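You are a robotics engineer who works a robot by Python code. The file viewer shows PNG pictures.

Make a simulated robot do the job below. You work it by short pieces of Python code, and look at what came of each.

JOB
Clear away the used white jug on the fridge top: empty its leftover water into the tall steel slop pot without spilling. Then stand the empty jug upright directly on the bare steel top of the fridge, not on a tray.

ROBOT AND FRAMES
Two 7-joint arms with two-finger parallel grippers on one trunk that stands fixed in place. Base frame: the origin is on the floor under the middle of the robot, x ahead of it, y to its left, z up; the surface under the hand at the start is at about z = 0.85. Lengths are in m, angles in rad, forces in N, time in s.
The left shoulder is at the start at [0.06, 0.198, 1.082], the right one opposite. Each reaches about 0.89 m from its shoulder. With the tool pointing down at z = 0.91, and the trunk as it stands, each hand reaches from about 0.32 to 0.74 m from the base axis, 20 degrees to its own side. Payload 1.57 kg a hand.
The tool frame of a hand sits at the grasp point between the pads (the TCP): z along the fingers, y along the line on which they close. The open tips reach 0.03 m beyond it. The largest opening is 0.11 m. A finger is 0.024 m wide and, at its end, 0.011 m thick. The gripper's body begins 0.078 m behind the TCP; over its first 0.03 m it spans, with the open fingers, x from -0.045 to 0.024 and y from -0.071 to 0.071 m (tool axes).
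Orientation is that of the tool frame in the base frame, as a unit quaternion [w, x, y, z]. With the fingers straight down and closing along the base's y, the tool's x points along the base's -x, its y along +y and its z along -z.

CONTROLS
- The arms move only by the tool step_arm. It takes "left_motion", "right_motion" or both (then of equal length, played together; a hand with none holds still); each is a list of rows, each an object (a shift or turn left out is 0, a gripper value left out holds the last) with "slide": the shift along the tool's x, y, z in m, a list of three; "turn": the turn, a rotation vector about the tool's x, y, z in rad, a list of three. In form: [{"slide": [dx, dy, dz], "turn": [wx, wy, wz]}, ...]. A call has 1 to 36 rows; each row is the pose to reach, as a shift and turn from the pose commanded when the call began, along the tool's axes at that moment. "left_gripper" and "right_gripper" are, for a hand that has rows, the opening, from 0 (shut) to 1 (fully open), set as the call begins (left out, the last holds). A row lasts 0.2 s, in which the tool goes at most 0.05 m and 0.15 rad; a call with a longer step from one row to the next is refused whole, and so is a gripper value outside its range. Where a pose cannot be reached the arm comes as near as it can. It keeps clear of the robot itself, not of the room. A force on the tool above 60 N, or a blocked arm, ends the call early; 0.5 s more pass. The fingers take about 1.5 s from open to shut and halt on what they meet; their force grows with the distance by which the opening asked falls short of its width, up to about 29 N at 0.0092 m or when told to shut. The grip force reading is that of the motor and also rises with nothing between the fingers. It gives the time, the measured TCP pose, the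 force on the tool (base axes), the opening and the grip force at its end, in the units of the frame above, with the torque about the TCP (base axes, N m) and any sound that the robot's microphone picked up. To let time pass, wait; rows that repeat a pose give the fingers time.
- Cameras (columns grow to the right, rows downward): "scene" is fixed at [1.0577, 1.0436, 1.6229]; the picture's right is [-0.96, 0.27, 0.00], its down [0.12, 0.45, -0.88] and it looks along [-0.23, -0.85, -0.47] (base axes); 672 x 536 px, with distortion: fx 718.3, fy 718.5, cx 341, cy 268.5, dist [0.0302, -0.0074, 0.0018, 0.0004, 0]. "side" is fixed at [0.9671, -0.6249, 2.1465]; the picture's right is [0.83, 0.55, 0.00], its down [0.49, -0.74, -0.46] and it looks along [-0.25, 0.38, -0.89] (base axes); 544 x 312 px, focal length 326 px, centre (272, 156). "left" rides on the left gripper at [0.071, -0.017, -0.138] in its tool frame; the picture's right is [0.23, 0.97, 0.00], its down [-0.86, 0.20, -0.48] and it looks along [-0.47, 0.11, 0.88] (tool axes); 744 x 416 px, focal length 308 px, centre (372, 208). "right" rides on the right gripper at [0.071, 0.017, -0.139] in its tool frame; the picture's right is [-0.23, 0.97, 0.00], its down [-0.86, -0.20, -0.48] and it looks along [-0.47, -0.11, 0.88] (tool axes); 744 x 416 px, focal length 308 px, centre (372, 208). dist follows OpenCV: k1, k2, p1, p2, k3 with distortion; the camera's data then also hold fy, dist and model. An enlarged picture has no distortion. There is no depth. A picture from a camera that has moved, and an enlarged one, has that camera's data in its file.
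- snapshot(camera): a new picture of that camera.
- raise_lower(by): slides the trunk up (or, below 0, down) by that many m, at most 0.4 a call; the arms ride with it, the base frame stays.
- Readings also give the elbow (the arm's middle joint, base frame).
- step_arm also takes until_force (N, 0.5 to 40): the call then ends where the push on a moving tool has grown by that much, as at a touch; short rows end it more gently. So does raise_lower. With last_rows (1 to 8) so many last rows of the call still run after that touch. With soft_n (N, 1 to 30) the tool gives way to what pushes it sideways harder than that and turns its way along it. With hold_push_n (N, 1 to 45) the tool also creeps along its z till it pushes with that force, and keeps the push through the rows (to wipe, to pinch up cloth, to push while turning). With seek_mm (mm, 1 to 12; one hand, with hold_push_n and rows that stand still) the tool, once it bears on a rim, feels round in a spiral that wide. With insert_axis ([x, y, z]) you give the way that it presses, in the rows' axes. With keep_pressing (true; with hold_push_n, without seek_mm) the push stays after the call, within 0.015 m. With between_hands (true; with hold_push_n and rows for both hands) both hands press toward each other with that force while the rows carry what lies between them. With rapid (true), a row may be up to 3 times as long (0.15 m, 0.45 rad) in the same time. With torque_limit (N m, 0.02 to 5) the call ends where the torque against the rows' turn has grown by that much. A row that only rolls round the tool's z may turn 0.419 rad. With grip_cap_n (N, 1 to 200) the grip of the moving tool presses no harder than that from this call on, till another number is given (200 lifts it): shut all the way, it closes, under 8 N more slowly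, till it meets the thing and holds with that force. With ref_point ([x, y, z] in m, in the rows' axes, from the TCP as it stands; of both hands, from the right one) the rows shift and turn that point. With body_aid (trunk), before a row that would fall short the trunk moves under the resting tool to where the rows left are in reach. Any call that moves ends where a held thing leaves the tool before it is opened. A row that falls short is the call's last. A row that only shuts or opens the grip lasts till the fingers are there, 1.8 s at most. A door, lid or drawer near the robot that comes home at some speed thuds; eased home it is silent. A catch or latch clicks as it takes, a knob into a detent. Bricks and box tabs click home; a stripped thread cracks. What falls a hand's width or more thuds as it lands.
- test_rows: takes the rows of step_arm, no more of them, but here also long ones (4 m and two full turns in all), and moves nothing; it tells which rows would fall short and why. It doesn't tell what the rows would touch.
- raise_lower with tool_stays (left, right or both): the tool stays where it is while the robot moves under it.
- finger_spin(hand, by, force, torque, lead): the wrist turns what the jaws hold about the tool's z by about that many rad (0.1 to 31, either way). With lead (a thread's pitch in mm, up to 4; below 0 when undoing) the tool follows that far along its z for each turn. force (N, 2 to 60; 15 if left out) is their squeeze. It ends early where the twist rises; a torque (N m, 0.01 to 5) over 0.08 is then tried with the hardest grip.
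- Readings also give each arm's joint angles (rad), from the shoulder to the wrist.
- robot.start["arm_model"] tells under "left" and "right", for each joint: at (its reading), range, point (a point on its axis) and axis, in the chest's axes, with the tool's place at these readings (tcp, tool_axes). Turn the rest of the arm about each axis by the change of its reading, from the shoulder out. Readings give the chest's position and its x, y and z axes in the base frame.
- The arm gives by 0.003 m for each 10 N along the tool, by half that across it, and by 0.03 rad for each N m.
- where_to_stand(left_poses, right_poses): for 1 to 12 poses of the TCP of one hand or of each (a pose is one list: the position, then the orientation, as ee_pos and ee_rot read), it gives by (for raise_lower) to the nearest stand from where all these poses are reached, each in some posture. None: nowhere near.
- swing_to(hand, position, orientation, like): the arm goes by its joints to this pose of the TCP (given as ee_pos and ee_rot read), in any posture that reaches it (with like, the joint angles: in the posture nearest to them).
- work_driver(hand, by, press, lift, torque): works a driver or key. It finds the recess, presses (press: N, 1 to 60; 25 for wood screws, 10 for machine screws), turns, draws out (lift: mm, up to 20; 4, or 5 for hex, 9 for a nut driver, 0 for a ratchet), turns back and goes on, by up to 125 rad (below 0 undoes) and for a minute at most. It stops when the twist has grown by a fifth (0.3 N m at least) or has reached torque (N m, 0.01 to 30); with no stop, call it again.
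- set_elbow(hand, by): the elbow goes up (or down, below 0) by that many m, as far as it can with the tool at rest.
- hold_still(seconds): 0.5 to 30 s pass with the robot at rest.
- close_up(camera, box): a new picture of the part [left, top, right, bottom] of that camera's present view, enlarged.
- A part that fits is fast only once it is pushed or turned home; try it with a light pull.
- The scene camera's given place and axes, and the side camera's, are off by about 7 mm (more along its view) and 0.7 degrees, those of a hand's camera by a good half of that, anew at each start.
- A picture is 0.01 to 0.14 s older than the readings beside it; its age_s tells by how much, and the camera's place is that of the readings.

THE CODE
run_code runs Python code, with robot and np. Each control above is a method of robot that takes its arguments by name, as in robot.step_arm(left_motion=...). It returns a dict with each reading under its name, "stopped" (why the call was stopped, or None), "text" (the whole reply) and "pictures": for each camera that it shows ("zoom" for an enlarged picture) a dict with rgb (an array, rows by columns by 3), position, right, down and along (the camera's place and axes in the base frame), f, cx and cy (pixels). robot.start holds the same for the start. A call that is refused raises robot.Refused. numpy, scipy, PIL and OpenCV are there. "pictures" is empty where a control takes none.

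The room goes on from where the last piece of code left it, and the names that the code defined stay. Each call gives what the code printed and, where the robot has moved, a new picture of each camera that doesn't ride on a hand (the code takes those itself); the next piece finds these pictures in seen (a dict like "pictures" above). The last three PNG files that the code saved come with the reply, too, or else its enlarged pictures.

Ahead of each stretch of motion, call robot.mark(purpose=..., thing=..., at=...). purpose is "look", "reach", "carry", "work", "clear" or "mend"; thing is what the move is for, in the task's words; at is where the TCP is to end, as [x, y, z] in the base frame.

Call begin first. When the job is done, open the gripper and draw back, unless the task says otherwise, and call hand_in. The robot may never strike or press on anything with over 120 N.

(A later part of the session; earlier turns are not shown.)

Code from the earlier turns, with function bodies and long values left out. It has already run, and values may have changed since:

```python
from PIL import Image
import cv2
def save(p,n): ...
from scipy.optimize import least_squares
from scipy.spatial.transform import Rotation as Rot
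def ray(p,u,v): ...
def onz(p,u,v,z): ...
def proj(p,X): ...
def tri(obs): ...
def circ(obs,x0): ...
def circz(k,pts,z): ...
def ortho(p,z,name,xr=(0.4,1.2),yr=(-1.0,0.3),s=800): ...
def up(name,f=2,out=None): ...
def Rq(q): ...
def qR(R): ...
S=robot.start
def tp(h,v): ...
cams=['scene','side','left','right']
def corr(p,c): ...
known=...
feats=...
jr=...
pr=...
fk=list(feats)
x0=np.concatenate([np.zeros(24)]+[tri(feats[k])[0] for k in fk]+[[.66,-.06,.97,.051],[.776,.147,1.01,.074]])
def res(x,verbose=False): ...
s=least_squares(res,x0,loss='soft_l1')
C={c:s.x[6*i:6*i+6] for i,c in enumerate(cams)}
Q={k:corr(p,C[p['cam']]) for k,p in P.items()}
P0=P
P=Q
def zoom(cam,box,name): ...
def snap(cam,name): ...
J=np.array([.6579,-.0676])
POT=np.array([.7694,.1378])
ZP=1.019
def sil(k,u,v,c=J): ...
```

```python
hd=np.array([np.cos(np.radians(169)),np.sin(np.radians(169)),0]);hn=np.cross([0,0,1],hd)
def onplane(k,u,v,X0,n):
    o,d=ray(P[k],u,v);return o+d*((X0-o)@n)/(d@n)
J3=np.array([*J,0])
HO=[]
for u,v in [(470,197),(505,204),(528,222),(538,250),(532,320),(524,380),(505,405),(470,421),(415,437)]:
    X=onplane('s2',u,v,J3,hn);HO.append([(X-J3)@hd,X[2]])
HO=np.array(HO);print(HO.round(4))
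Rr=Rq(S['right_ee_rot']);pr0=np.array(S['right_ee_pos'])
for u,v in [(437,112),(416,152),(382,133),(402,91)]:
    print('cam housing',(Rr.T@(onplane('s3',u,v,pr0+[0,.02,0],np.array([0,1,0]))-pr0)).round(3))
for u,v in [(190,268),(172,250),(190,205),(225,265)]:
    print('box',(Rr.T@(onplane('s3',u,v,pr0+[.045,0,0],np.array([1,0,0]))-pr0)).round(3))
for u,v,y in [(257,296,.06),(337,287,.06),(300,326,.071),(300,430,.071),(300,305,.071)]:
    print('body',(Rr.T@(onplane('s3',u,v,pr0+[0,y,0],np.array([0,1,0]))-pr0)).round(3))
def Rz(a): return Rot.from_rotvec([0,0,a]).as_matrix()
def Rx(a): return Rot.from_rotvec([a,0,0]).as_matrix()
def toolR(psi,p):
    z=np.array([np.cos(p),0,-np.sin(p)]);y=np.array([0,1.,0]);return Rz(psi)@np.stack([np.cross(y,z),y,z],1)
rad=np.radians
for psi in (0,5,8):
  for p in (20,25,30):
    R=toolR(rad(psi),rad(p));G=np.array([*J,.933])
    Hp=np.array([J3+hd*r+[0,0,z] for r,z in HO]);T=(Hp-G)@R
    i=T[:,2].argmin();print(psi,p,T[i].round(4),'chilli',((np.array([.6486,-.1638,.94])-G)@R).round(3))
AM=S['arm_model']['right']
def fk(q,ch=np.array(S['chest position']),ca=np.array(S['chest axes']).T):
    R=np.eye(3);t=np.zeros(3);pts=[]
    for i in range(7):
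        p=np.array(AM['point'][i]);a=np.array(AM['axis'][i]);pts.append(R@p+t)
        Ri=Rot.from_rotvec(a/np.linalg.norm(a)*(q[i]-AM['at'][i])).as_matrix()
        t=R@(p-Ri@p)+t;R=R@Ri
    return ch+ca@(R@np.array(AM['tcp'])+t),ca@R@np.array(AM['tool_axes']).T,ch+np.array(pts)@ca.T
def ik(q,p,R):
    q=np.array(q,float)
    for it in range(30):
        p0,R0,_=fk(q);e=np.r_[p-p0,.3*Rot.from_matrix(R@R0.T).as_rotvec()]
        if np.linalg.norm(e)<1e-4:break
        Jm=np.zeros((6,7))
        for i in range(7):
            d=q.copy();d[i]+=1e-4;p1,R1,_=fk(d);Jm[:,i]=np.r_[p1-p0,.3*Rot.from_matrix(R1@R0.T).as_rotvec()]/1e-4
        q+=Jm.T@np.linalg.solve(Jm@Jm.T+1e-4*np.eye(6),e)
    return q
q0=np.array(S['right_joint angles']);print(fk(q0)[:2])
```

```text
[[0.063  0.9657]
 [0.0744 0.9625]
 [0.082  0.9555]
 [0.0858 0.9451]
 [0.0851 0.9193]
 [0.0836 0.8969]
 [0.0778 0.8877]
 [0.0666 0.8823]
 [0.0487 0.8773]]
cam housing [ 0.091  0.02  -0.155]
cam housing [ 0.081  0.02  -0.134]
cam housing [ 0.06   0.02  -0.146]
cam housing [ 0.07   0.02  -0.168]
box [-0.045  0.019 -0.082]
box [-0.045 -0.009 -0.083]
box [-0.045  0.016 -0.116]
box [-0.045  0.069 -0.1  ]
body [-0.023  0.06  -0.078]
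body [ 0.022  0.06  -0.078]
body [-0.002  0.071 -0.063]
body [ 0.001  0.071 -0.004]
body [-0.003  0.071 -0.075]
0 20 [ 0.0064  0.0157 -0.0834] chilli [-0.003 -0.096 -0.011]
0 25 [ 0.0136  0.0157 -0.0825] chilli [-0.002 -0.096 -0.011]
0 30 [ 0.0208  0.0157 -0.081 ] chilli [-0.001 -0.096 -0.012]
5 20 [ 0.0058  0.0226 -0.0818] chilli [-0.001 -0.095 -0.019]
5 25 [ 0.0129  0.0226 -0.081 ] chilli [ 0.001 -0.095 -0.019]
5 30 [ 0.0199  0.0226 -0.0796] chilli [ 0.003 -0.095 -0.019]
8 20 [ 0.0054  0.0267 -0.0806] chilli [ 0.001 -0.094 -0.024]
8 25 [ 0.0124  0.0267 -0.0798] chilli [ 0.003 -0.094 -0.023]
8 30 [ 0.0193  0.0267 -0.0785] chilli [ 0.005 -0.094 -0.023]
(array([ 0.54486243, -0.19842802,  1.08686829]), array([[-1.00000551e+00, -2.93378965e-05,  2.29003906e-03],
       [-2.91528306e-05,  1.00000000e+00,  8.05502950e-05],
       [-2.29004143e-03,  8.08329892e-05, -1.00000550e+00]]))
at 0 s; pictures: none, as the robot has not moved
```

```python
def boxpts(lo,hi,st=.006):
    ax=[np.linspace(l,h,max(2,int((h-l)/st)+1)) for l,h in zip(lo,hi)]
    X=np.stack(np.meshgrid(*ax,indexing='ij'),-1).reshape(-1,3)
    return X[(np.isclose(X,lo)|np.isclose(X,hi)).any(1)]
def cylpts(r0,r1,z0,z1,n=36,m=12):
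    return np.array([[(r0+(r1-r0)*t)*np.cos(a),(r0+(r1-r0)*t)*np.sin(a),z0+(z1-z0)*t] for t in np.linspace(0,1,m) for a in np.linspace(0,2*np.pi,n,endpoint=False)])
def hand(w):
    h=w/2;f=np.vstack([boxpts([-.012,h,-.004],[.012,h+.011,.03]),boxpts([-.013,h,-.078],[.013,h+.016,-.004])])
    return {'fing':np.vstack([f,f*[1,-1,1]]),'body':np.vstack([boxpts([-.025,-.071,-.115],[.024,.071,-.078]),boxpts([-.045,-.02,-.12],[-.02,.02,-.08])]),
     'cam':boxpts([.055,0,-.172],[.096,.04,-.13]),'wrist':np.vstack([cylpts(.036,.036,-.2,-.11),cylpts(.055,.055,-.29,-.2)])}
def dcyl(X,c,r,zt):
    a=np.linalg.norm(X[:,:2]-c,axis=1)-r;b=X[:,2]-zt
    return np.where((a<0)&(b<0),np.maximum(a,b),np.hypot(np.maximum(a,0),np.maximum(b,0)))
def dbox(X,lo,hi):
    q=np.maximum(np.array(lo)-X,X-np.array(hi));return np.linalg.norm(np.maximum(q,0),axis=1)+np.minimum(q.max(1),0)
HC=np.array([[.05,.96],[.07,.958],[.08,.947],[.078,.897],[.068,.888],[.046,.883]])
HP=np.array([J3+hd*r+[0,0,z] for a,b in zip(HC[:-1],HC[1:]) for r,z in np.linspace(a,b,8)])
SES=np.array([.5669,.1444]);SOY=np.array([.9172,.1445]);CH=np.array([.6486,-.1638])
OB={'pot':lambda X:np.minimum(dcyl(X,POT,.070,ZP),np.where(X[:,2]>ZP-.025,dcyl(X,POT,.075,ZP),9)),
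'ses':lambda X:np.minimum(dcyl(X,SES,.0245,1.01),dcyl(X,SES,.015,1.05)),
'soy':lambda X:np.minimum(dcyl(X,SOY,.027,1.02),dcyl(X,SOY,.015,1.06)),
'chilli':lambda X:dcyl(X,CH,.016,.967),'bowls':lambda X:dcyl(X,np.array([.65,-.26]),.06,.925),
'tray':lambda X:dbox(X,[.478,-.39,.8],[.76,0.0,.879]),'basket':lambda X:dbox(X,[.88,-.25,.8],[1.08,.015,.94]),
'lhand':lambda X:np.minimum(dbox(X,[.45,.125,1.16],[.6,.27,1.4]),dbox(X,[.537,.128,1.055],[.563,.27,1.17]))}
OJ={'jug':lambda X:dcyl(X,J,.044+(np.clip(X[:,2],.854,.977)-.854)/.123*.0075,.978),'handle':lambda X:np.linalg.norm(X[:,None]-HP[None],axis=2).min(1)-.007}
def clear(poses,parts,obs,lim=.04):
    out={}
    for i,(p,R) in enumerate(poses):
        for a,X in parts.items():
            W=X@R.T+p
            for b,f in obs.items():
                d=float(f(W).min())
                if d<out.get((a,b),(lim,))[0]: out[a,b]=(round(d,4),i)
    return out
def ss(t): t=np.clip(t,0,1);return t*t*(3-2*t)
def bez(pts,t):
    pts=[np.array(p,float) for p in pts]
    while len(pts)>1: pts=[a+(b-a)*t for a,b in zip(pts[:-1],pts[1:])]
    return pts[0]
def rows(poses,cur):
    p0,R0=cur
    return [{'slide':(R0.T@(p-p0)).tolist(),'turn':Rot.from_matrix(R0.T@R).as_rotvec().tolist()} for p,R in poses]
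def steps(poses,cur):
    L=[cur]+list(poses)
    return np.round([np.linalg.norm(a[0]-b[0]) for a,b in zip(L[:-1],L[1:])],3),np.round([Rot.from_matrix(a[1].T@b[1]).magnitude() for a,b in zip(L[:-1],L[1:])],3)
PSI0=rad(5);PIT=rad(25);OFF=.012
Rg=toolR(PSI0,PIT);G=np.array([*J,.933]);pg=G-OFF*Rg[:,2]
pre=pg-.06*Rg[:,2]
cur=(pr0,Rr)
A=[]
for t in np.linspace(0,1,16)[1:]:
    s_=ss(t)
    A.append((bez([pr0,[.55,-.10,1.075],pre-.04*Rg[:,2]+[0,0,.02],pre],s_),toolR(PSI0*s_,rad(90)+(PIT-rad(90))*s_)))
B=[(pre+(pg-pre)*ss(t),Rg) for t in np.linspace(0,1,8)[1:]]
print(steps(A,cur));print(clear(A+B,hand(.11),{**OB,**OJ}))
print(robot.test_rows(right_motion=rows(A+B,cur))['text'])
q=q0
for p,R in A+B: q=ik(q,p,R);print(q.round(2),fk(q)[2][3].round(2))
qg=q
```

```text
(array([0.004, 0.01 , 0.015, 0.018, 0.019, 0.02 , 0.019, 0.019, 0.018,
       0.016, 0.014, 0.012, 0.009, 0.006, 0.002]), array([0.015, 0.041, 0.063, 0.081, 0.095, 0.106, 0.112, 0.114, 0.112,
       0.106, 0.095, 0.081, 0.063, 0.041, 0.014]))
{('fing', 'jug'): (0.0054, 21), ('fing', 'handle'): (0.0253, 9), ('fing', 'chilli'): (0.008, 20), ('body', 'handle'): (0.0075, 21), ('cam', 'tray'): (0.027, 21), ('body', 'jug'): (0.0244, 21), ('fing', 'tray'): (0.0355, 21), ('wrist', 'handle'): (0.0398, 21)}
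every row is in reach
[-0.39  0.44 -0.3   1.36 -0.23  1.39  0.16] [ 0.21 -0.24  1.35]
[-0.42  0.41 -0.3   1.41 -0.24  1.33  0.19] [ 0.2  -0.24  1.35]
[-0.46  0.38 -0.29  1.49 -0.27  1.24  0.24] [ 0.19 -0.24  1.36]
[-0.5   0.34 -0.29  1.59 -0.32  1.13  0.3 ] [ 0.18 -0.24  1.36]
[-0.55  0.3  -0.29  1.7  -0.38  0.98  0.39] [ 0.17 -0.24  1.37]
[-0.6   0.27 -0.3   1.82 -0.48  0.83  0.5 ] [ 0.16 -0.25  1.37]
[-0.66  0.25 -0.33  1.93 -0.62  0.66  0.65] [ 0.15 -0.24  1.37]
[-0.74  0.26 -0.4   2.04 -0.84  0.5   0.89] [ 0.15 -0.24  1.38]
[-0.87  0.3  -0.55  2.13 -1.21  0.35  1.29] [ 0.15 -0.22  1.38]
[-1.02  0.39 -0.72  2.2  -1.86  0.26  1.99] [ 0.15 -0.19  1.38]
[-0.91  0.42 -0.6   2.25 -2.36  0.39  2.47] [ 0.17 -0.19  1.37]
[-0.79  0.46 -0.49  2.27 -2.56  0.53  2.66] [ 0.19 -0.19  1.36]
[-0.73  0.5  -0.44  2.28 -2.67  0.64  2.76] [ 0.2  -0.19  1.36]
[-0.7   0.54 -0.42  2.29 -2.73  0.71  2.82] [ 0.21 -0.18  1.35]
[-0.69  0.55 -0.42  2.29 -2.75  0.74  2.83] [ 0.21 -0.18  1.35]
[-0.68  0.56 -0.42  2.28 -2.75  0.73  2.84] [ 0.22 -0.18  1.35]
[-0.67  0.59 -0.41  2.25 -2.76  0.73  2.85] [ 0.22 -0.18  1.34]
[-0.65  0.62 -0.41  2.21 -2.78  0.72  2.86] [ 0.23 -0.17  1.34]
[-0.63  0.65 -0.41  2.17 -2.79  0.71  2.87] [ 0.24 -0.17  1.33]
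[-0.62  0.68 -0.4   2.12 -2.8   0.7   2.88] [ 0.25 -0.16  1.33]
[-0.6   0.71 -0.4   2.09 -2.8   0.69  2.89] [ 0.25 -0.16  1.32]
[-0.6   0.72 -0.4   2.08 -2.8   0.69  2.89] [ 0.25 -0.16  1.32]
at 0 s; pictures: scene, side
```

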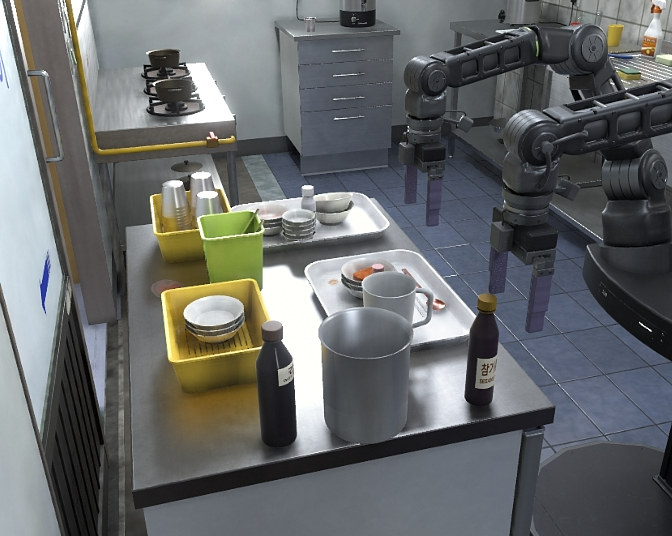

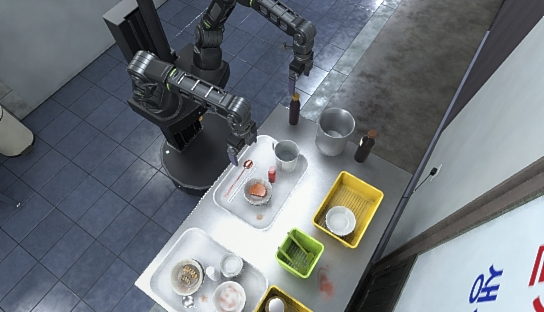

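```python
# jug frame: origin on its axis at grip height, x = heading, y = left, z = up
Rt=toolR(0,PIT); tj=-OFF*Rt[:,2]
LIP=np.array([0,.0515,.9773-.933]); ZB=.854-.933
def jR(psi,th): return Rz(rad(psi))@Rx(-rad(th))
def fromG(g,psi,th): R=jR(psi,th);return (np.array(g)+R@tj,R@Rt)
def Glip(l,psi,th): return np.array(l)-jR(psi,th)@LIP
jugT=(np.vstack([cylpts(.044,.0517,ZB,LIP[2],48,22),(HP-G)@Rz(PSI0)])-tj)@Rt
PSIP=45
Ld=Rz(rad(PSIP))[:,1]
def lipat(th):
    back=np.interp(th,[45,60,90,112],[.034,.022,.016,.012]);h=np.interp(th,[45,55,65,80,90,112],[.066,.054,.046,.038,.036,.038])
    return np.array([*POT,ZP+h])-back*Ld
def pourpose(th): return fromG(Glip(lipat(th),PSIP,th),PSIP,th)
G45=Glip(lipat(45),PSIP,45);print(G45)
G1=G+[0,0,.05]
lift=[fromG(G+(G1-G)*ss(t),5,0) for t in np.linspace(0,1,7)[1:]]
carry=[]
for t in np.linspace(0,1,21)[1:]:
    s_=ss(t);carry.append(fromG(bez([G1,G1+[.02,0,.06],G45+[-.02,-.07,.01],G45],s_),5+(PSIP-5)*s_,45*ss((t-.3)/.7)))
pour=[pourpose(th) for th in np.linspace(45,112,28)]
parts={**hand(.096),'jug':jugT}
print('lift',clear(lift,parts,OB));print('carry',clear(carry,parts,OB));print('pour',clear(pour,parts,OB,.08))
for th in (45,55,65,75,90,100,112): print(th,clear([pourpose(th)],parts,{'pot':OB['pot']}))
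for c,psi in [((.655,.07),45),((.652,.066),40),((.65,.064),35),((.645,.066),45),((.815,-.01),15),((.82,-.03),15),((.53,.06),45)]:
    pl=[fromG([*c,.929+dz],psi,0) for dz in np.linspace(.12,0,7)]
    print(c,psi,clear(pl,{**hand(.11),'jug':jugT},OB))
qpre=ik([-.39,.5,-.1,2.29,.2,-.7,-.1],pre,Rg);print('qpre',qpre.round(2))
q=qpre
for p,R in (B+lift+carry+pour)[::3]+[pour[-1]]+pour[::-4]+[fromG([.65,.066,z],42,0) for z in (1.05,1,.93)]: q=ik(q,p,R);print(q.round(2),fk(q)[2][3].round(2))
sw=[fk(q0+(qpre-q0)*t)[:2] for t in np.linspace(0,1,21)]
print(np.array([p for p,R in sw]).round(3)[::2]);print(clear(sw,hand(.11),{**OB,**OJ}))
```

```text
[0.84134163 0.06585837 1.09009117]
lift {('fing', 'chilli'): (0.015, 0), ('fing', 'tray'): (0.0392, 0), ('cam', 'tray'): (0.0307, 0), ('jug', 'chilli'): (0.0299, 0), ('jug', 'tray'): (-0.0213, 0)}
carry {('fing', 'chilli'): (0.0193, 0), ('jug', 'chilli'): (0.033, 0), ('jug', 'tray'): (0.0263, 0), ('fing', 'pot'): (0.0163, 19), ('jug', 'pot'): (0.0223, 19)}
pour {('fing', 'pot'): (0.0119, 4), ('fing', 'soy'): (0.0739, 12), ('body', 'pot'): (0.0129, 27), ('jug', 'pot'): (0.0204, 4), ('jug', 'soy'): (0.0489, 4), ('jug', 'basket'): (0.0741, 0), ('wrist', 'pot'): (0.0563, 27), ('wrist', 'lhand'): (0.0429, 27), ('wrist', 'ses'): (0.0494, 27), ('body', 'lhand'): (0.0531, 27)}
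45 {('fing', 'pot'): (0.0163, 0), ('jug', 'pot'): (0.0223, 0)}
55 {('fing', 'pot'): (0.0118, 0), ('body', 'pot'): (0.0322, 0), ('jug', 'pot'): (0.0203, 0)}
65 {('fing', 'pot'): (0.0127, 0), ('body', 'pot'): (0.0264, 0), ('jug', 'pot'): (0.023, 0)}
75 {('fing', 'pot'): (0.0158, 0), ('body', 'pot'): (0.0221, 0), ('jug', 'pot'): (0.0286, 0)}
90 {('fing', 'pot'): (0.0235, 0), ('body', 'pot'): (0.0165, 0), ('jug', 'pot'): (0.0358, 0)}
100 {('fing', 'pot'): (0.0237, 0), ('body', 'pot'): (0.0145, 0), ('jug', 'pot'): (0.0367, 0)}
112 {('fing', 'pot'): (0.0244, 0), ('body', 'pot'): (0.0129, 0), ('jug', 'pot'): (0.0378, 0)}
(0.655, 0.07) 45 {('fing', 'ses'): (0.0194, 3), ('fing', 'lhand'): (0.0351, 0), ('jug', 'pot'): (0.0063, 4), ('fing', 'pot'): (0.0347, 2), ('jug', 'ses'): (0.0392, 5), ('jug', 'tray'): (0.0242, 6), ('cam', 'tray'): (0.023, 6)}
(0.652, 0.066) 40 {('fing', 'ses'): (0.0193, 6), ('fing', 'lhand'): (0.0337, 0), ('jug', 'pot'): (0.0109, 4), ('jug', 'tray'): (0.0202, 6), ('jug', 'ses'): (0.0395, 5), ('fing', 'tray'): (0.0388, 6), ('cam', 'tray'): (0.023, 6)}
(0.65, 0.064) 35 {('fing', 'ses'): (0.018, 3), ('fing', 'lhand'): (0.0313, 0), ('jug', 'pot'): (0.0138, 4), ('jug', 'tray'): (0.0182, 6), ('jug', 'ses'): (0.0396, 6), ('fing', 'tray'): (0.0355, 6), ('cam', 'tray'): (0.023, 6)}
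(0.645, 0.066) 45 {('fing', 'ses'): (0.0162, 3), ('fing', 'lhand'): (0.0308, 0), ('jug', 'pot'): (0.0169, 4), ('jug', 'ses'): (0.0345, 6), ('jug', 'tray'): (0.0202, 6), ('cam', 'tray'): (0.023, 6)}
(0.815, -0.01) 15 {('fing', 'pot'): (0.0086, 3), ('jug', 'pot'): (0.028, 4), ('jug', 'basket'): (0.0155, 6), ('body', 'pot'): (0.031, 5), ('jug', 'tray'): (0.0021, 6), ('fing', 'basket'): (0.0273, 6), ('cam', 'tray'): (0.023, 6)}
(0.82, -0.03) 15 {('fing', 'pot'): (0.0292, 3), ('jug', 'basket'): (0.0105, 6), ('jug', 'tray'): (0.0032, 6), ('fing', 'basket'): (0.0223, 6), ('cam', 'tray'): (0.023, 6), ('wrist', 'chilli'): (0.0336, 6)}
(0.53, 0.06) 45 {('fing', 'lhand'): (0.0339, 0), ('jug', 'ses'): (0.0159, 5), ('jug', 'lhand'): (0.0167, 0), ('jug', 'tray'): (0.0142, 6), ('fing', 'tray'): (0.038, 6)}
qpre [-0.53  0.52 -0.25  2.29  0.43 -0.77 -0.42]
[-0.52  0.53 -0.25  2.28  0.42 -0.77 -0.41] [ 0.22 -0.2   1.34]
[-0.49  0.62 -0.25  2.16  0.39 -0.74 -0.39] [ 0.25 -0.19  1.33]
[-0.46  0.69 -0.24  2.08  0.37 -0.72 -0.38] [ 0.26 -0.19  1.32]
[-0.49  0.62 -0.26  2.09  0.42 -0.66 -0.43] [ 0.25 -0.19  1.33]
[-0.53  0.56 -0.28  2.09  0.48 -0.61 -0.49] [ 0.23 -0.2   1.34]
[-0.51  0.53 -0.27  2.08  0.41 -0.56 -0.48] [ 0.23 -0.21  1.34]
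[-0.43  0.5  -0.22  1.98  0.24 -0.4  -0.44] [ 0.22 -0.22  1.34]
[-0.34  0.56 -0.14  1.74  0.06 -0.21 -0.45] [ 0.24 -0.23  1.33]
[-0.3   0.71 -0.07  1.44 -0.09 -0.05 -0.57] [ 0.28 -0.21  1.3 ]
[-0.27  0.87  0.01  1.18 -0.26  0.01 -0.71] [ 0.31 -0.19  1.27]
[-0.26  0.96  0.07  1.07 -0.37 -0.   -0.83] [ 0.32 -0.18  1.24]
[-0.26  0.98  0.08  1.05 -0.4  -0.02 -0.86] [ 0.32 -0.18  1.24]
[-0.39  0.97 -0.14  1.12 -0.36 -0.14 -0.85] [ 0.31 -0.15  1.25]
[-0.53  0.98 -0.34  1.18 -0.28 -0.24 -0.88] [ 0.3  -0.13  1.26]
[-0.63  1.02 -0.48  1.22 -0.19 -0.33 -0.96] [ 0.29 -0.1   1.26]
[-0.71  1.05 -0.6   1.25 -0.11 -0.42 -1.04] [ 0.29 -0.08  1.26]
[-0.78  1.1  -0.69  1.28 -0.04 -0.49 -1.13] [ 0.28 -0.07  1.25]
[-0.83  1.14 -0.77  1.31  0.03 -0.57 -1.23] [ 0.27 -0.05  1.25]
[-0.88  1.18 -0.83  1.33  0.08 -0.64 -1.31] [ 0.27 -0.03  1.24]
[-0.92  1.22 -0.89  1.34  0.13 -0.7  -1.4 ] [ 0.26 -0.02  1.24]
[-0.95  1.27 -0.94  1.35  0.17 -0.77 -1.49] [ 0.26 -0.01  1.23]
[-0.95  1.27 -0.94  1.35  0.17 -0.77 -1.49] [ 0.26 -0.01  1.23]
[-0.95  1.27 -0.94  1.35  0.17 -0.77 -1.49] [ 0.26 -0.01  1.23]
[-0.91  1.21 -0.87  1.34  0.11 -0.68 -1.37] [ 0.26 -0.03  1.24]
[-0.85  1.16 -0.8   1.31  0.04 -0.59 -1.25] [ 0.27 -0.04  1.25]
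[-0.78  1.1  -0.71  1.28 -0.04 -0.49 -1.12] [ 0.28 -0.06  1.25]
[-0.7   1.05 -0.59  1.24 -0.15 -0.39 -0.98] [ 0.29 -0.09  1.26]
[-0.58  1.   -0.43  1.19 -0.28 -0.28 -0.85] [ 0.3  -0.11  1.26]
[-0.41  0.97 -0.18  1.12 -0.45 -0.14 -0.73] [ 0.31 -0.15  1.25]
[ 0.03  0.54  0.39  1.87 -0.54 -0.14 -0.1 ] [ 0.25 -0.27  1.32]
[-0.01  0.63  0.3   1.89 -0.53 -0.26 -0.14] [ 0.27 -0.27  1.3 ]
[-0.02  0.77  0.22  1.89 -0.53 -0.41 -0.2 ] [ 0.3  -0.25  1.27]
[[ 0.545 -0.198  1.087]
 [ 0.568 -0.161  1.058]
 [ 0.586 -0.125  1.034]
 [ 0.601 -0.092  1.015]
 [ 0.611 -0.066  0.999]
 [ 0.618 -0.047  0.987]
 [ 0.622 -0.036  0.978]
 [ 0.621 -0.034  0.97 ]
 [ 0.617 -0.04   0.965]
 [ 0.607 -0.053  0.963]
 [ 0.593 -0.073  0.963]]
{('fing', 'chilli'): (0.0135, 6), ('fing', 'jug'): (-0.0379, 13), ('fing', 'handle'): (0.0259, 14)}
at 0 s; pictures: none, as the robot has not moved
```

```python
def mkA(hump,c1):
    A=[]
    for t in np.linspace(0,1,16)[1:]:
        s_=ss(t)
        A.append((bez([pr0,c1,pre-.04*Rg[:,2]+[0,0,.02],pre],s_),toolR(PSI0*s_+rad(hump)*np.sin(np.pi*s_),rad(90)+(PIT-rad(90))*s_)))
    return A
for hump in (0,10,15,20):
  for c1 in ([.55,-.10,1.075],[.555,-.17,1.07]):
    A=mkA(hump,c1);q=q0;L=[]
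    for p,R in A: q=ik(q,p,R);L.append(q[4])
    print(hump,c1,np.round(L,2),q.round(2),clear(A,hand(.11),{**OB,**OJ}))
```

```text
0 [0.55, -0.1, 1.075] [-0.23 -0.24 -0.27 -0.32 -0.38 -0.48 -0.62 -0.84 -1.21 -1.86 -2.36 -2.56
 -2.67 -2.73 -2.75] [-0.69  0.55 -0.42  2.29 -2.75  0.74  2.83] {('fing', 'jug'): (0.0136, 14), ('fing', 'handle'): (0.0253, 9), ('fing', 'chilli'): (0.0168, 14)}
0 [0.555, -0.17, 1.07] [-0.23 -0.24 -0.27 -0.31 -0.37 -0.46 -0.6  -0.83 -1.23 -1.9  -2.36 -2.56
 -2.67 -2.72 -2.74] [-0.66  0.55 -0.39  2.29 -2.74  0.74  2.81] {('fing', 'jug'): (0.0136, 14), ('fing', 'handle'): (0.0156, 9), ('fing', 'chilli'): (0.0168, 14)}
10 [0.55, -0.1, 1.075] [-0.23 -0.24 -0.27 -0.3  -0.35 -0.41 -0.5  -0.67 -1.03 -2.08 -2.45 -2.6
 -2.67 -2.7  -2.71] [-0.48  0.52 -0.2   2.29 -2.71  0.78  2.7 ] {('fing', 'jug'): (0.0136, 14), ('fing', 'handle'): (0.0266, 14), ('fing', 'chilli'): (0.0168, 14)}
10 [0.555, -0.17, 1.07] [-0.23 -0.24 -0.27 -0.3  -0.33 -0.38 -0.46 -0.63 -1.01 -2.11 -2.46 -2.6
 -2.66 -2.69 -2.7 ] [-0.45  0.52 -0.17  2.29 -2.7   0.78  2.68] {('fing', 'chilli'): (0.0168, 14), ('fing', 'jug'): (0.0136, 14), ('fing', 'handle'): (0.0192, 9)}
15 [0.55, -0.1, 1.075] [-0.23 -0.24 -0.27 -0.3  -0.33 -0.37 -0.42 -0.55 -0.84 -1.1  -0.77 -0.53
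 -0.37 -0.26 -0.23] [-1.43  1.26 -1.27  2.29 -0.23 -0.65  1.04] {('fing', 'jug'): (0.0136, 14), ('fing', 'handle'): (0.0266, 14), ('fing', 'chilli'): (0.0168, 14)}
15 [0.555, -0.17, 1.07] [-0.23 -0.24 -0.26 -0.29 -0.31 -0.34 -0.38 -0.49 -0.78 -1.03 -0.73 -0.5
 -0.34 -0.24 -0.2 ] [-1.42  1.22 -1.25  2.29 -0.2  -0.64  0.98] {('fing', 'chilli'): (0.0168, 14), ('fing', 'jug'): (0.0136, 14), ('fing', 'handle'): (0.0209, 9)}
20 [0.55, -0.1, 1.075] [-0.23 -0.24 -0.27 -0.29 -0.31 -0.32 -0.34 -0.4  -0.59 -0.78 -0.57 -0.37
 -0.21 -0.11 -0.07] [-1.35  1.05 -1.16  2.29 -0.07 -0.62  0.71] {('fing', 'chilli'): (0.0168, 14), ('fing', 'jug'): (0.0135, 12), ('fing', 'handle'): (0.0266, 14)}
20 [0.555, -0.17, 1.07] [-0.23 -0.24 -0.26 -0.28 -0.29 -0.29 -0.3  -0.34 -0.5  -0.67 -0.48 -0.29
 -0.14 -0.04 -0.01] [-1.31  0.98 -1.11  2.29 -0.01 -0.62  0.58] {('fing', 'chilli'): (0.0168, 14), ('fing', 'handle'): (0.0221, 10), ('fing', 'jug'): (0.0136, 14)}
at 0 s; pictures: none, as the robot has not moved
```

```python
A=mkA(25,[.552,-.14,1.072]);q=q0
for p,R in A: q=ik(q,p,R)
c=clear(A,hand(.11),{**OB,**OJ});print(q.round(2),c,steps(A,cur)[1].max())
t=robot.test_rows(right_motion=rows(A+B,cur))['text'];print(t)
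def show(r):
    print({k:r[k] for k in ['stopped','time','right_ee_pos','right_ee_rot','right_wrist_force','right_ft_torque','right_grip_width','right_gripper_force','right_joint angles','right_elbow','chest position']})
    print([l for l in r['text'].split('\n') if not l.startswith(('left_','right_','chest','trunk','time'))])
def go(poses,**kw):
    global cur,last
    last=robot.step_arm(right_motion=rows(poses,cur),**kw)
    m=(np.array(last['right_ee_pos']),Rq(last['right_ee_rot']))
    cur=poses[-1] if not last['stopped'] else m
    show(last);print('err',(m[0]-poses[-1][0]).round(4),Rot.from_matrix(m[1]@poses[-1][1].T).as_rotvec().round(3))
    return last
assert min(v[0] for v in c.values())>.011 and 'every row' in t
robot.mark(purpose='reach',thing='white jug',at=pg.tolist())
go(A)
snap('right','r2');zoom('side',[235,122,325,178],'d7');up('d7');zoom('scene',[340,220,540,380],'s5')
```

```text
[-1.12  0.76 -0.89  2.29  0.2  -0.64  0.16] {('fing', 'chilli'): (0.0168, 14), ('fing', 'jug'): (0.0129, 12), ('fing', 'handle'): (0.0248, 10)} 0.135
every row is in reach
{'stopped': None, 'time': 3.9, 'right_ee_pos': [0.5936, -0.074, 0.9656], 'right_ee_rot': [0.535, -0.041, 0.844, 0.022], 'right_wrist_force': [-0.1, 0.3, -0.1], 'right_ft_torque': [0.0, 0.0, 0.0], 'right_grip_width': 0.1106, 'right_gripper_force': 0.1, 'right_joint angles': [-1.089, 0.709, -0.848, 2.297, 0.236, -0.646, 0.075], 'right_elbow': [0.1834, -0.1021, 1.3476], 'chest position': [-0.0, 0.0003, 1.0824]}
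["right joints allow a turn about the tool's z of: [4.887, -2.618]"]
err [ 0.0007 -0.0007  0.0022] [-0.007  0.004  0.006]
at 4 s; pictures: scene, side, r2.png, d7.png, s5.png
```

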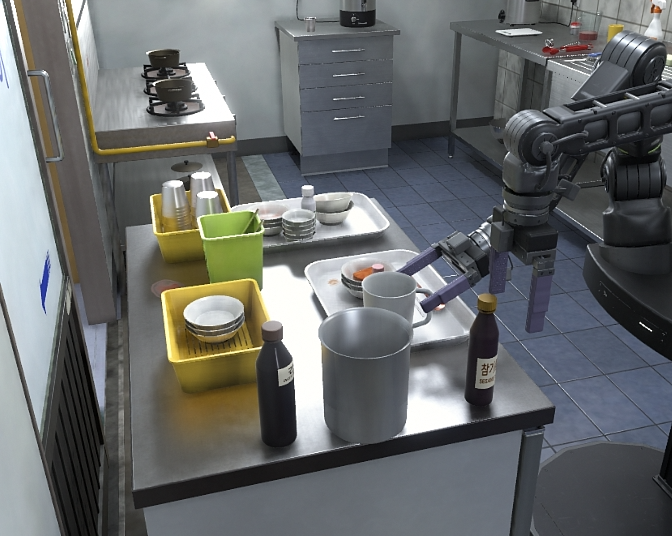

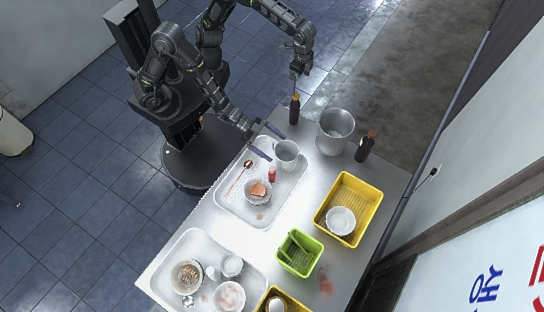

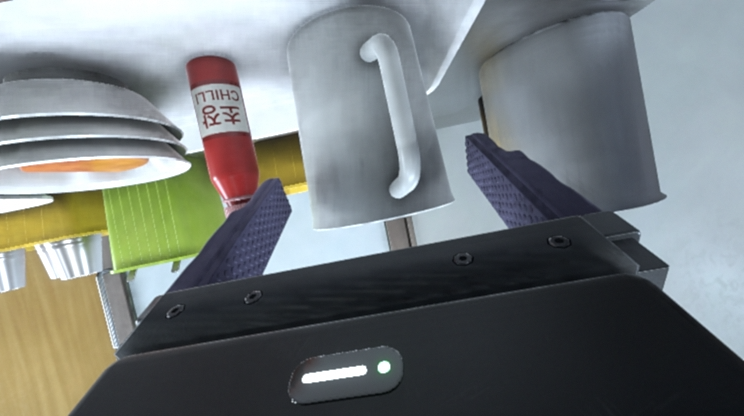

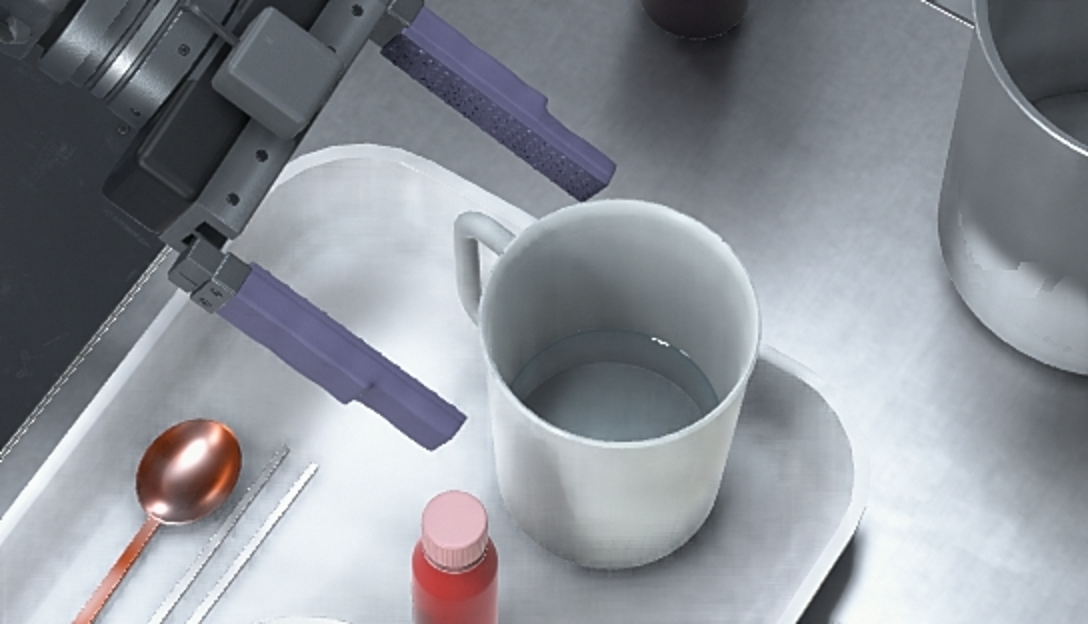

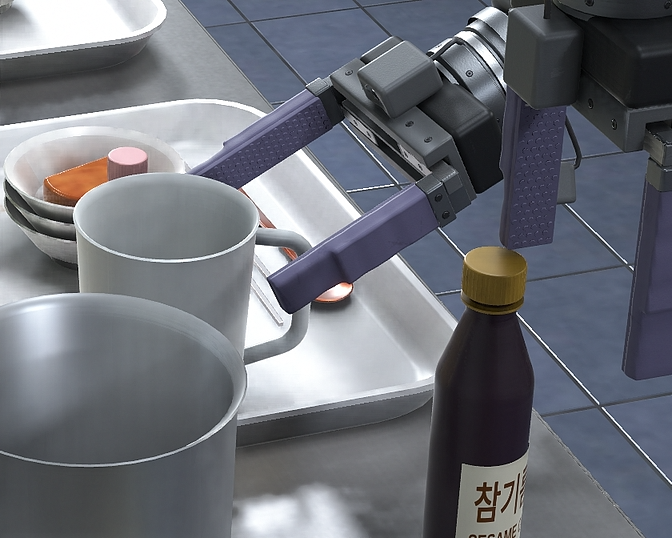

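```python
def ring(c,r,z,n=90): a=np.linspace(0,2*np.pi,n);return np.stack([c[0]+r*np.cos(a),c[1]+r*np.sin(a),np.full(n,z)],1)
def over(k,sets,f=2):
    im=cv2.resize(P[k]['rgb'],None,fx=f,fy=f,interpolation=cv2.INTER_CUBIC)
    for X in sets:
        for u,v in proj(P[k],X)*f:
            if abs(u)<5000 and abs(v)<5000: cv2.circle(im,(int(round(u)),int(round(v))),1,(255,0,0),-1)
    Image.fromarray(im).save('o_'+k+'.png')
def meas(): return np.array(last['right_ee_pos']),Rq(last['right_ee_rot'])
def pads(w):
    p,R=meas();L=[]
    for s_ in(-1,1):
        c=np.array([[-.012,s_*w/2,-.06],[-.012,s_*w/2,.03],[.012,s_*w/2,.03],[.012,s_*w/2,-.06]])
        for a,b in zip(c[:-1],c[1:]): L+=list(np.linspace(a,b,12))
    return np.array(L)@R.T+p
zoom('right',[170,0,570,240],'r3')
M=[ring(J,.0517,.9773),ring(J,.044,.854),ring(J,.0484,.933),HP,pads(.1106),ring(POT,.075,ZP),ring(CH,.016,.92)]
over('r3',M);over('d7',M);over('s5',M)
for a in [('r2',297,120),('r2',309,195),('r2',428,100),('r2',445,170)]: print(a,sil(*a))
```

```text
('r2', 297, 120) (0.0469, 0.9024)
('r2', 309, 195) (0.0496, 0.9543)
('r2', 428, 100) (0.0453, 0.9075)
('r2', 445, 170) (0.0476, 0.9563)
at 4 s; pictures: o_r3.png, o_d7.png, o_s5.png
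```

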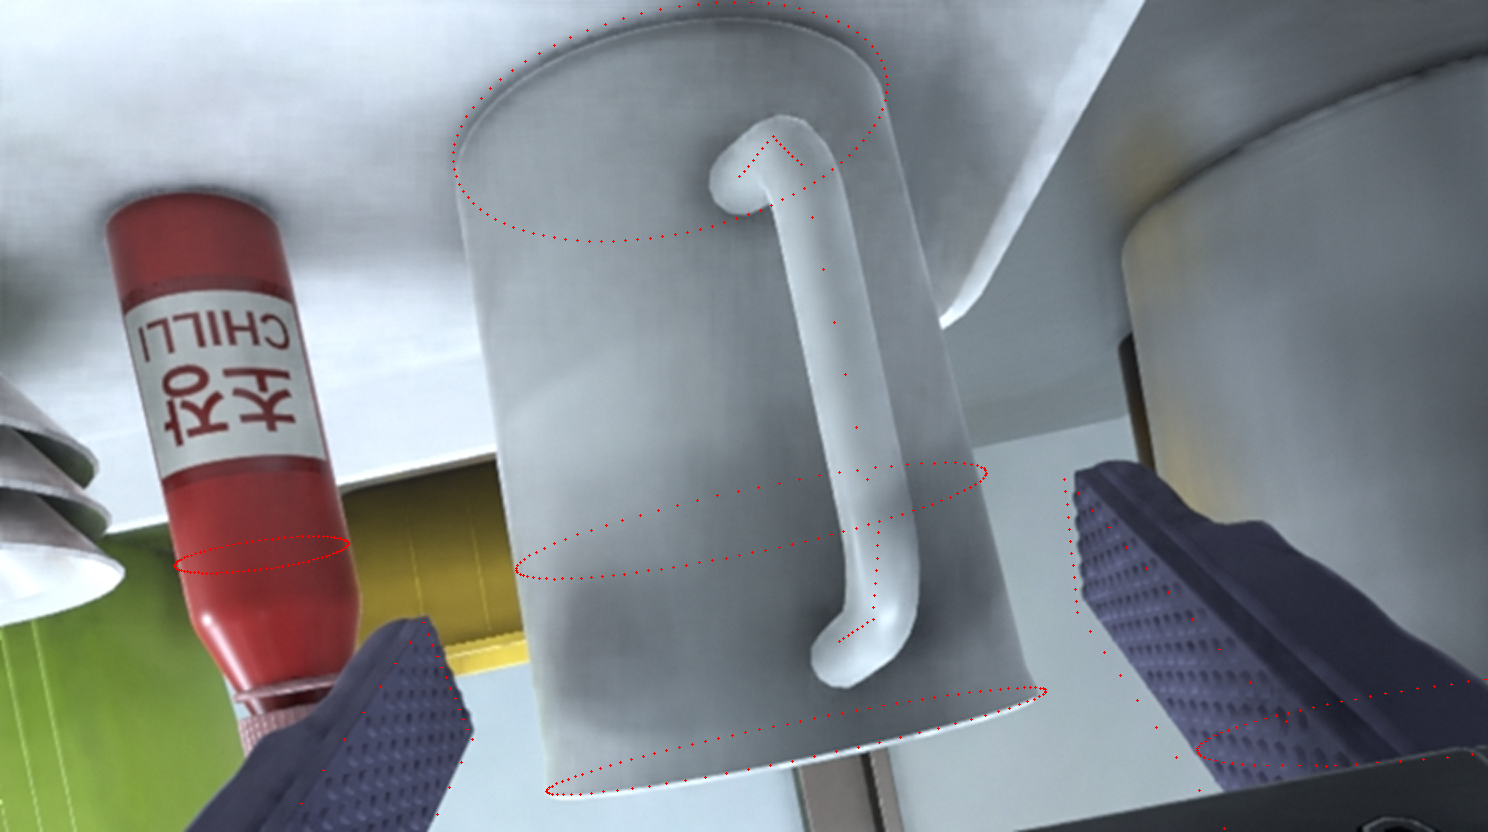

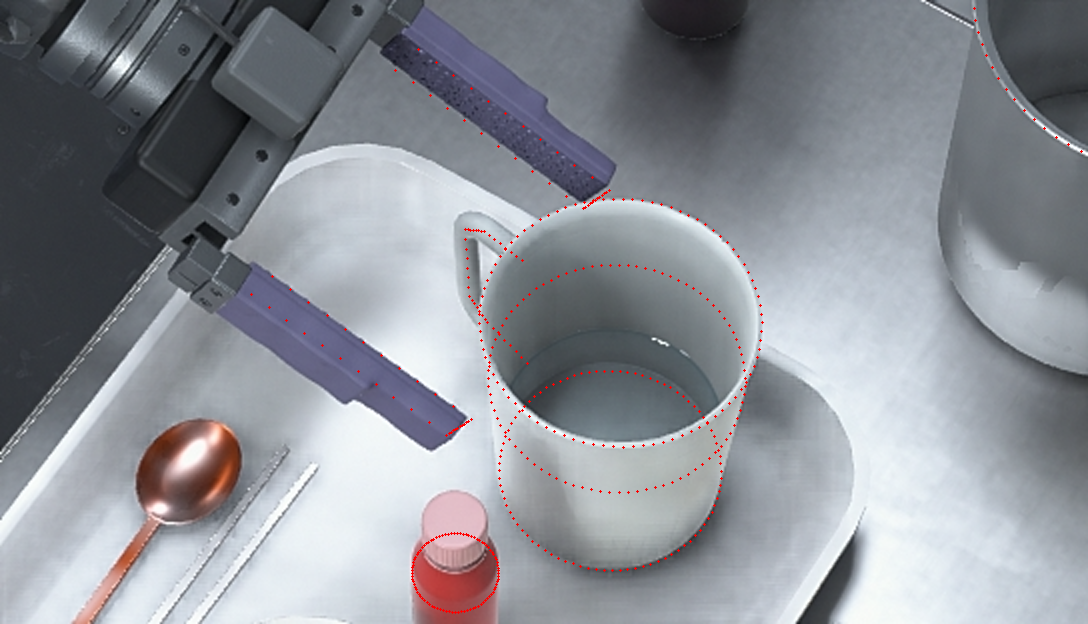

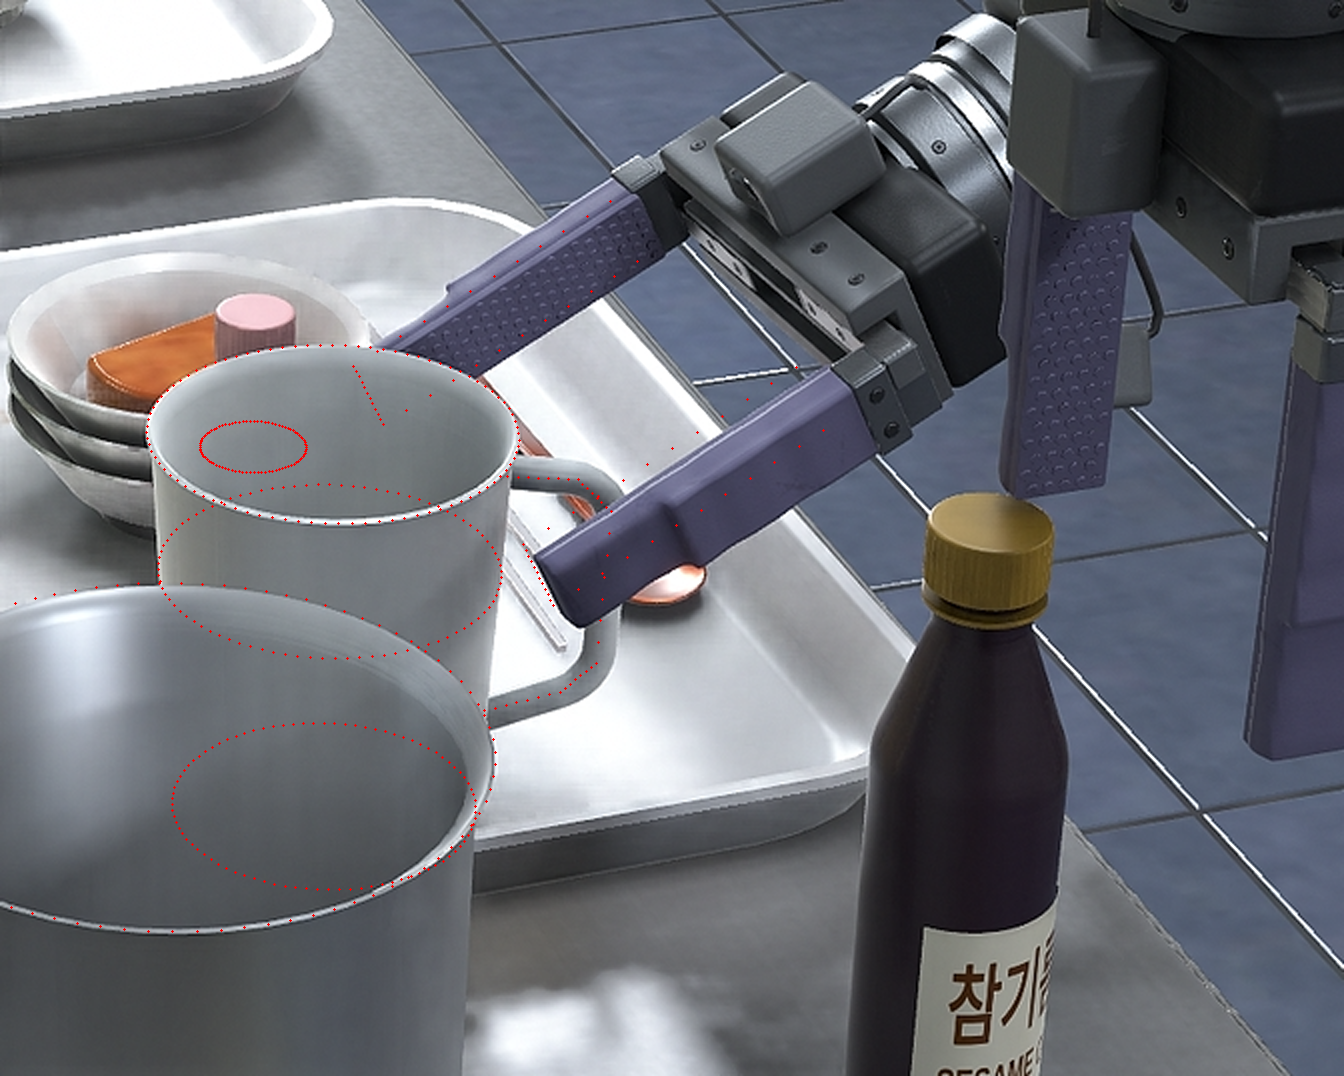

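```python
pg2=pg+[0,-.0003,-.001]
B=[(pre+(pg2-pre)*ss(t),Rg) for t in np.linspace(0,1,8)[1:]]
go(B)
assert not last['stopped'] and np.linalg.norm(last['right_wrist_force'])<1.8
go([cur],right_gripper=0.0,grip_cap_n=26)
grasp_meas=meas()
zoom('right',[170,0,600,300],'r4');zoom('side',[235,122,325,178],'d8');zoom('scene',[340,220,540,380],'s6')
M=[ring(J,.0517,.9773),ring(J,.044,.854),HP,pads(last['right_grip_width']),ring(CH,.016,.92)]
over('r4',M,1);over('d8',M);over('s6',M,1)
```

```text
{'stopped': None, 'time': 5.5, 'right_ee_pos': [0.6458, -0.0677, 0.9377], 'right_ee_rot': [0.535, -0.038, 0.843, 0.025], 'right_wrist_force': [0.0, 0.2, -0.1], 'right_ft_torque': [-0.01, -0.01, -0.01], 'right_grip_width': 0.1106, 'right_gripper_force': 0.0, 'right_joint angles': [-0.918, 0.852, -0.757, 2.1, 0.183, -0.627, 0.14], 'right_elbow': [0.2309, -0.0883, 1.3171], 'chest position': [0.0002, 0.0003, 1.0824]}
["right joints allow a turn about the tool's z of: [5.236, -3.142]"]
err [-0.0013  0.0011  0.0006] [0.001 0.004 0.004]
{'stopped': None, 'time': 6.7, 'right_ee_pos': [0.646, -0.0679, 0.938], 'right_ee_rot': [0.537, -0.039, 0.842, 0.025], 'right_wrist_force': [0.0, -0.7, 2.8], 'right_ft_torque': [0.04, -0.02, 0.01], 'right_grip_width': 0.0967, 'right_gripper_force': 26.2, 'right_joint angles': [-0.918, 0.853, -0.757, 2.098, 0.187, -0.632, 0.14], 'right_elbow': [0.2314, -0.0865, 1.3176], 'chest position': [-0.0, 0.0001, 1.0824]}
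["right joints allow a turn about the tool's z of: [5.236, -3.142]"]
err [-0.0011  0.0009  0.0009] [ 0.    -0.001  0.005]
at 7 s; pictures: scene, side, o_r4.png, o_d8.png, o_s6.png
```

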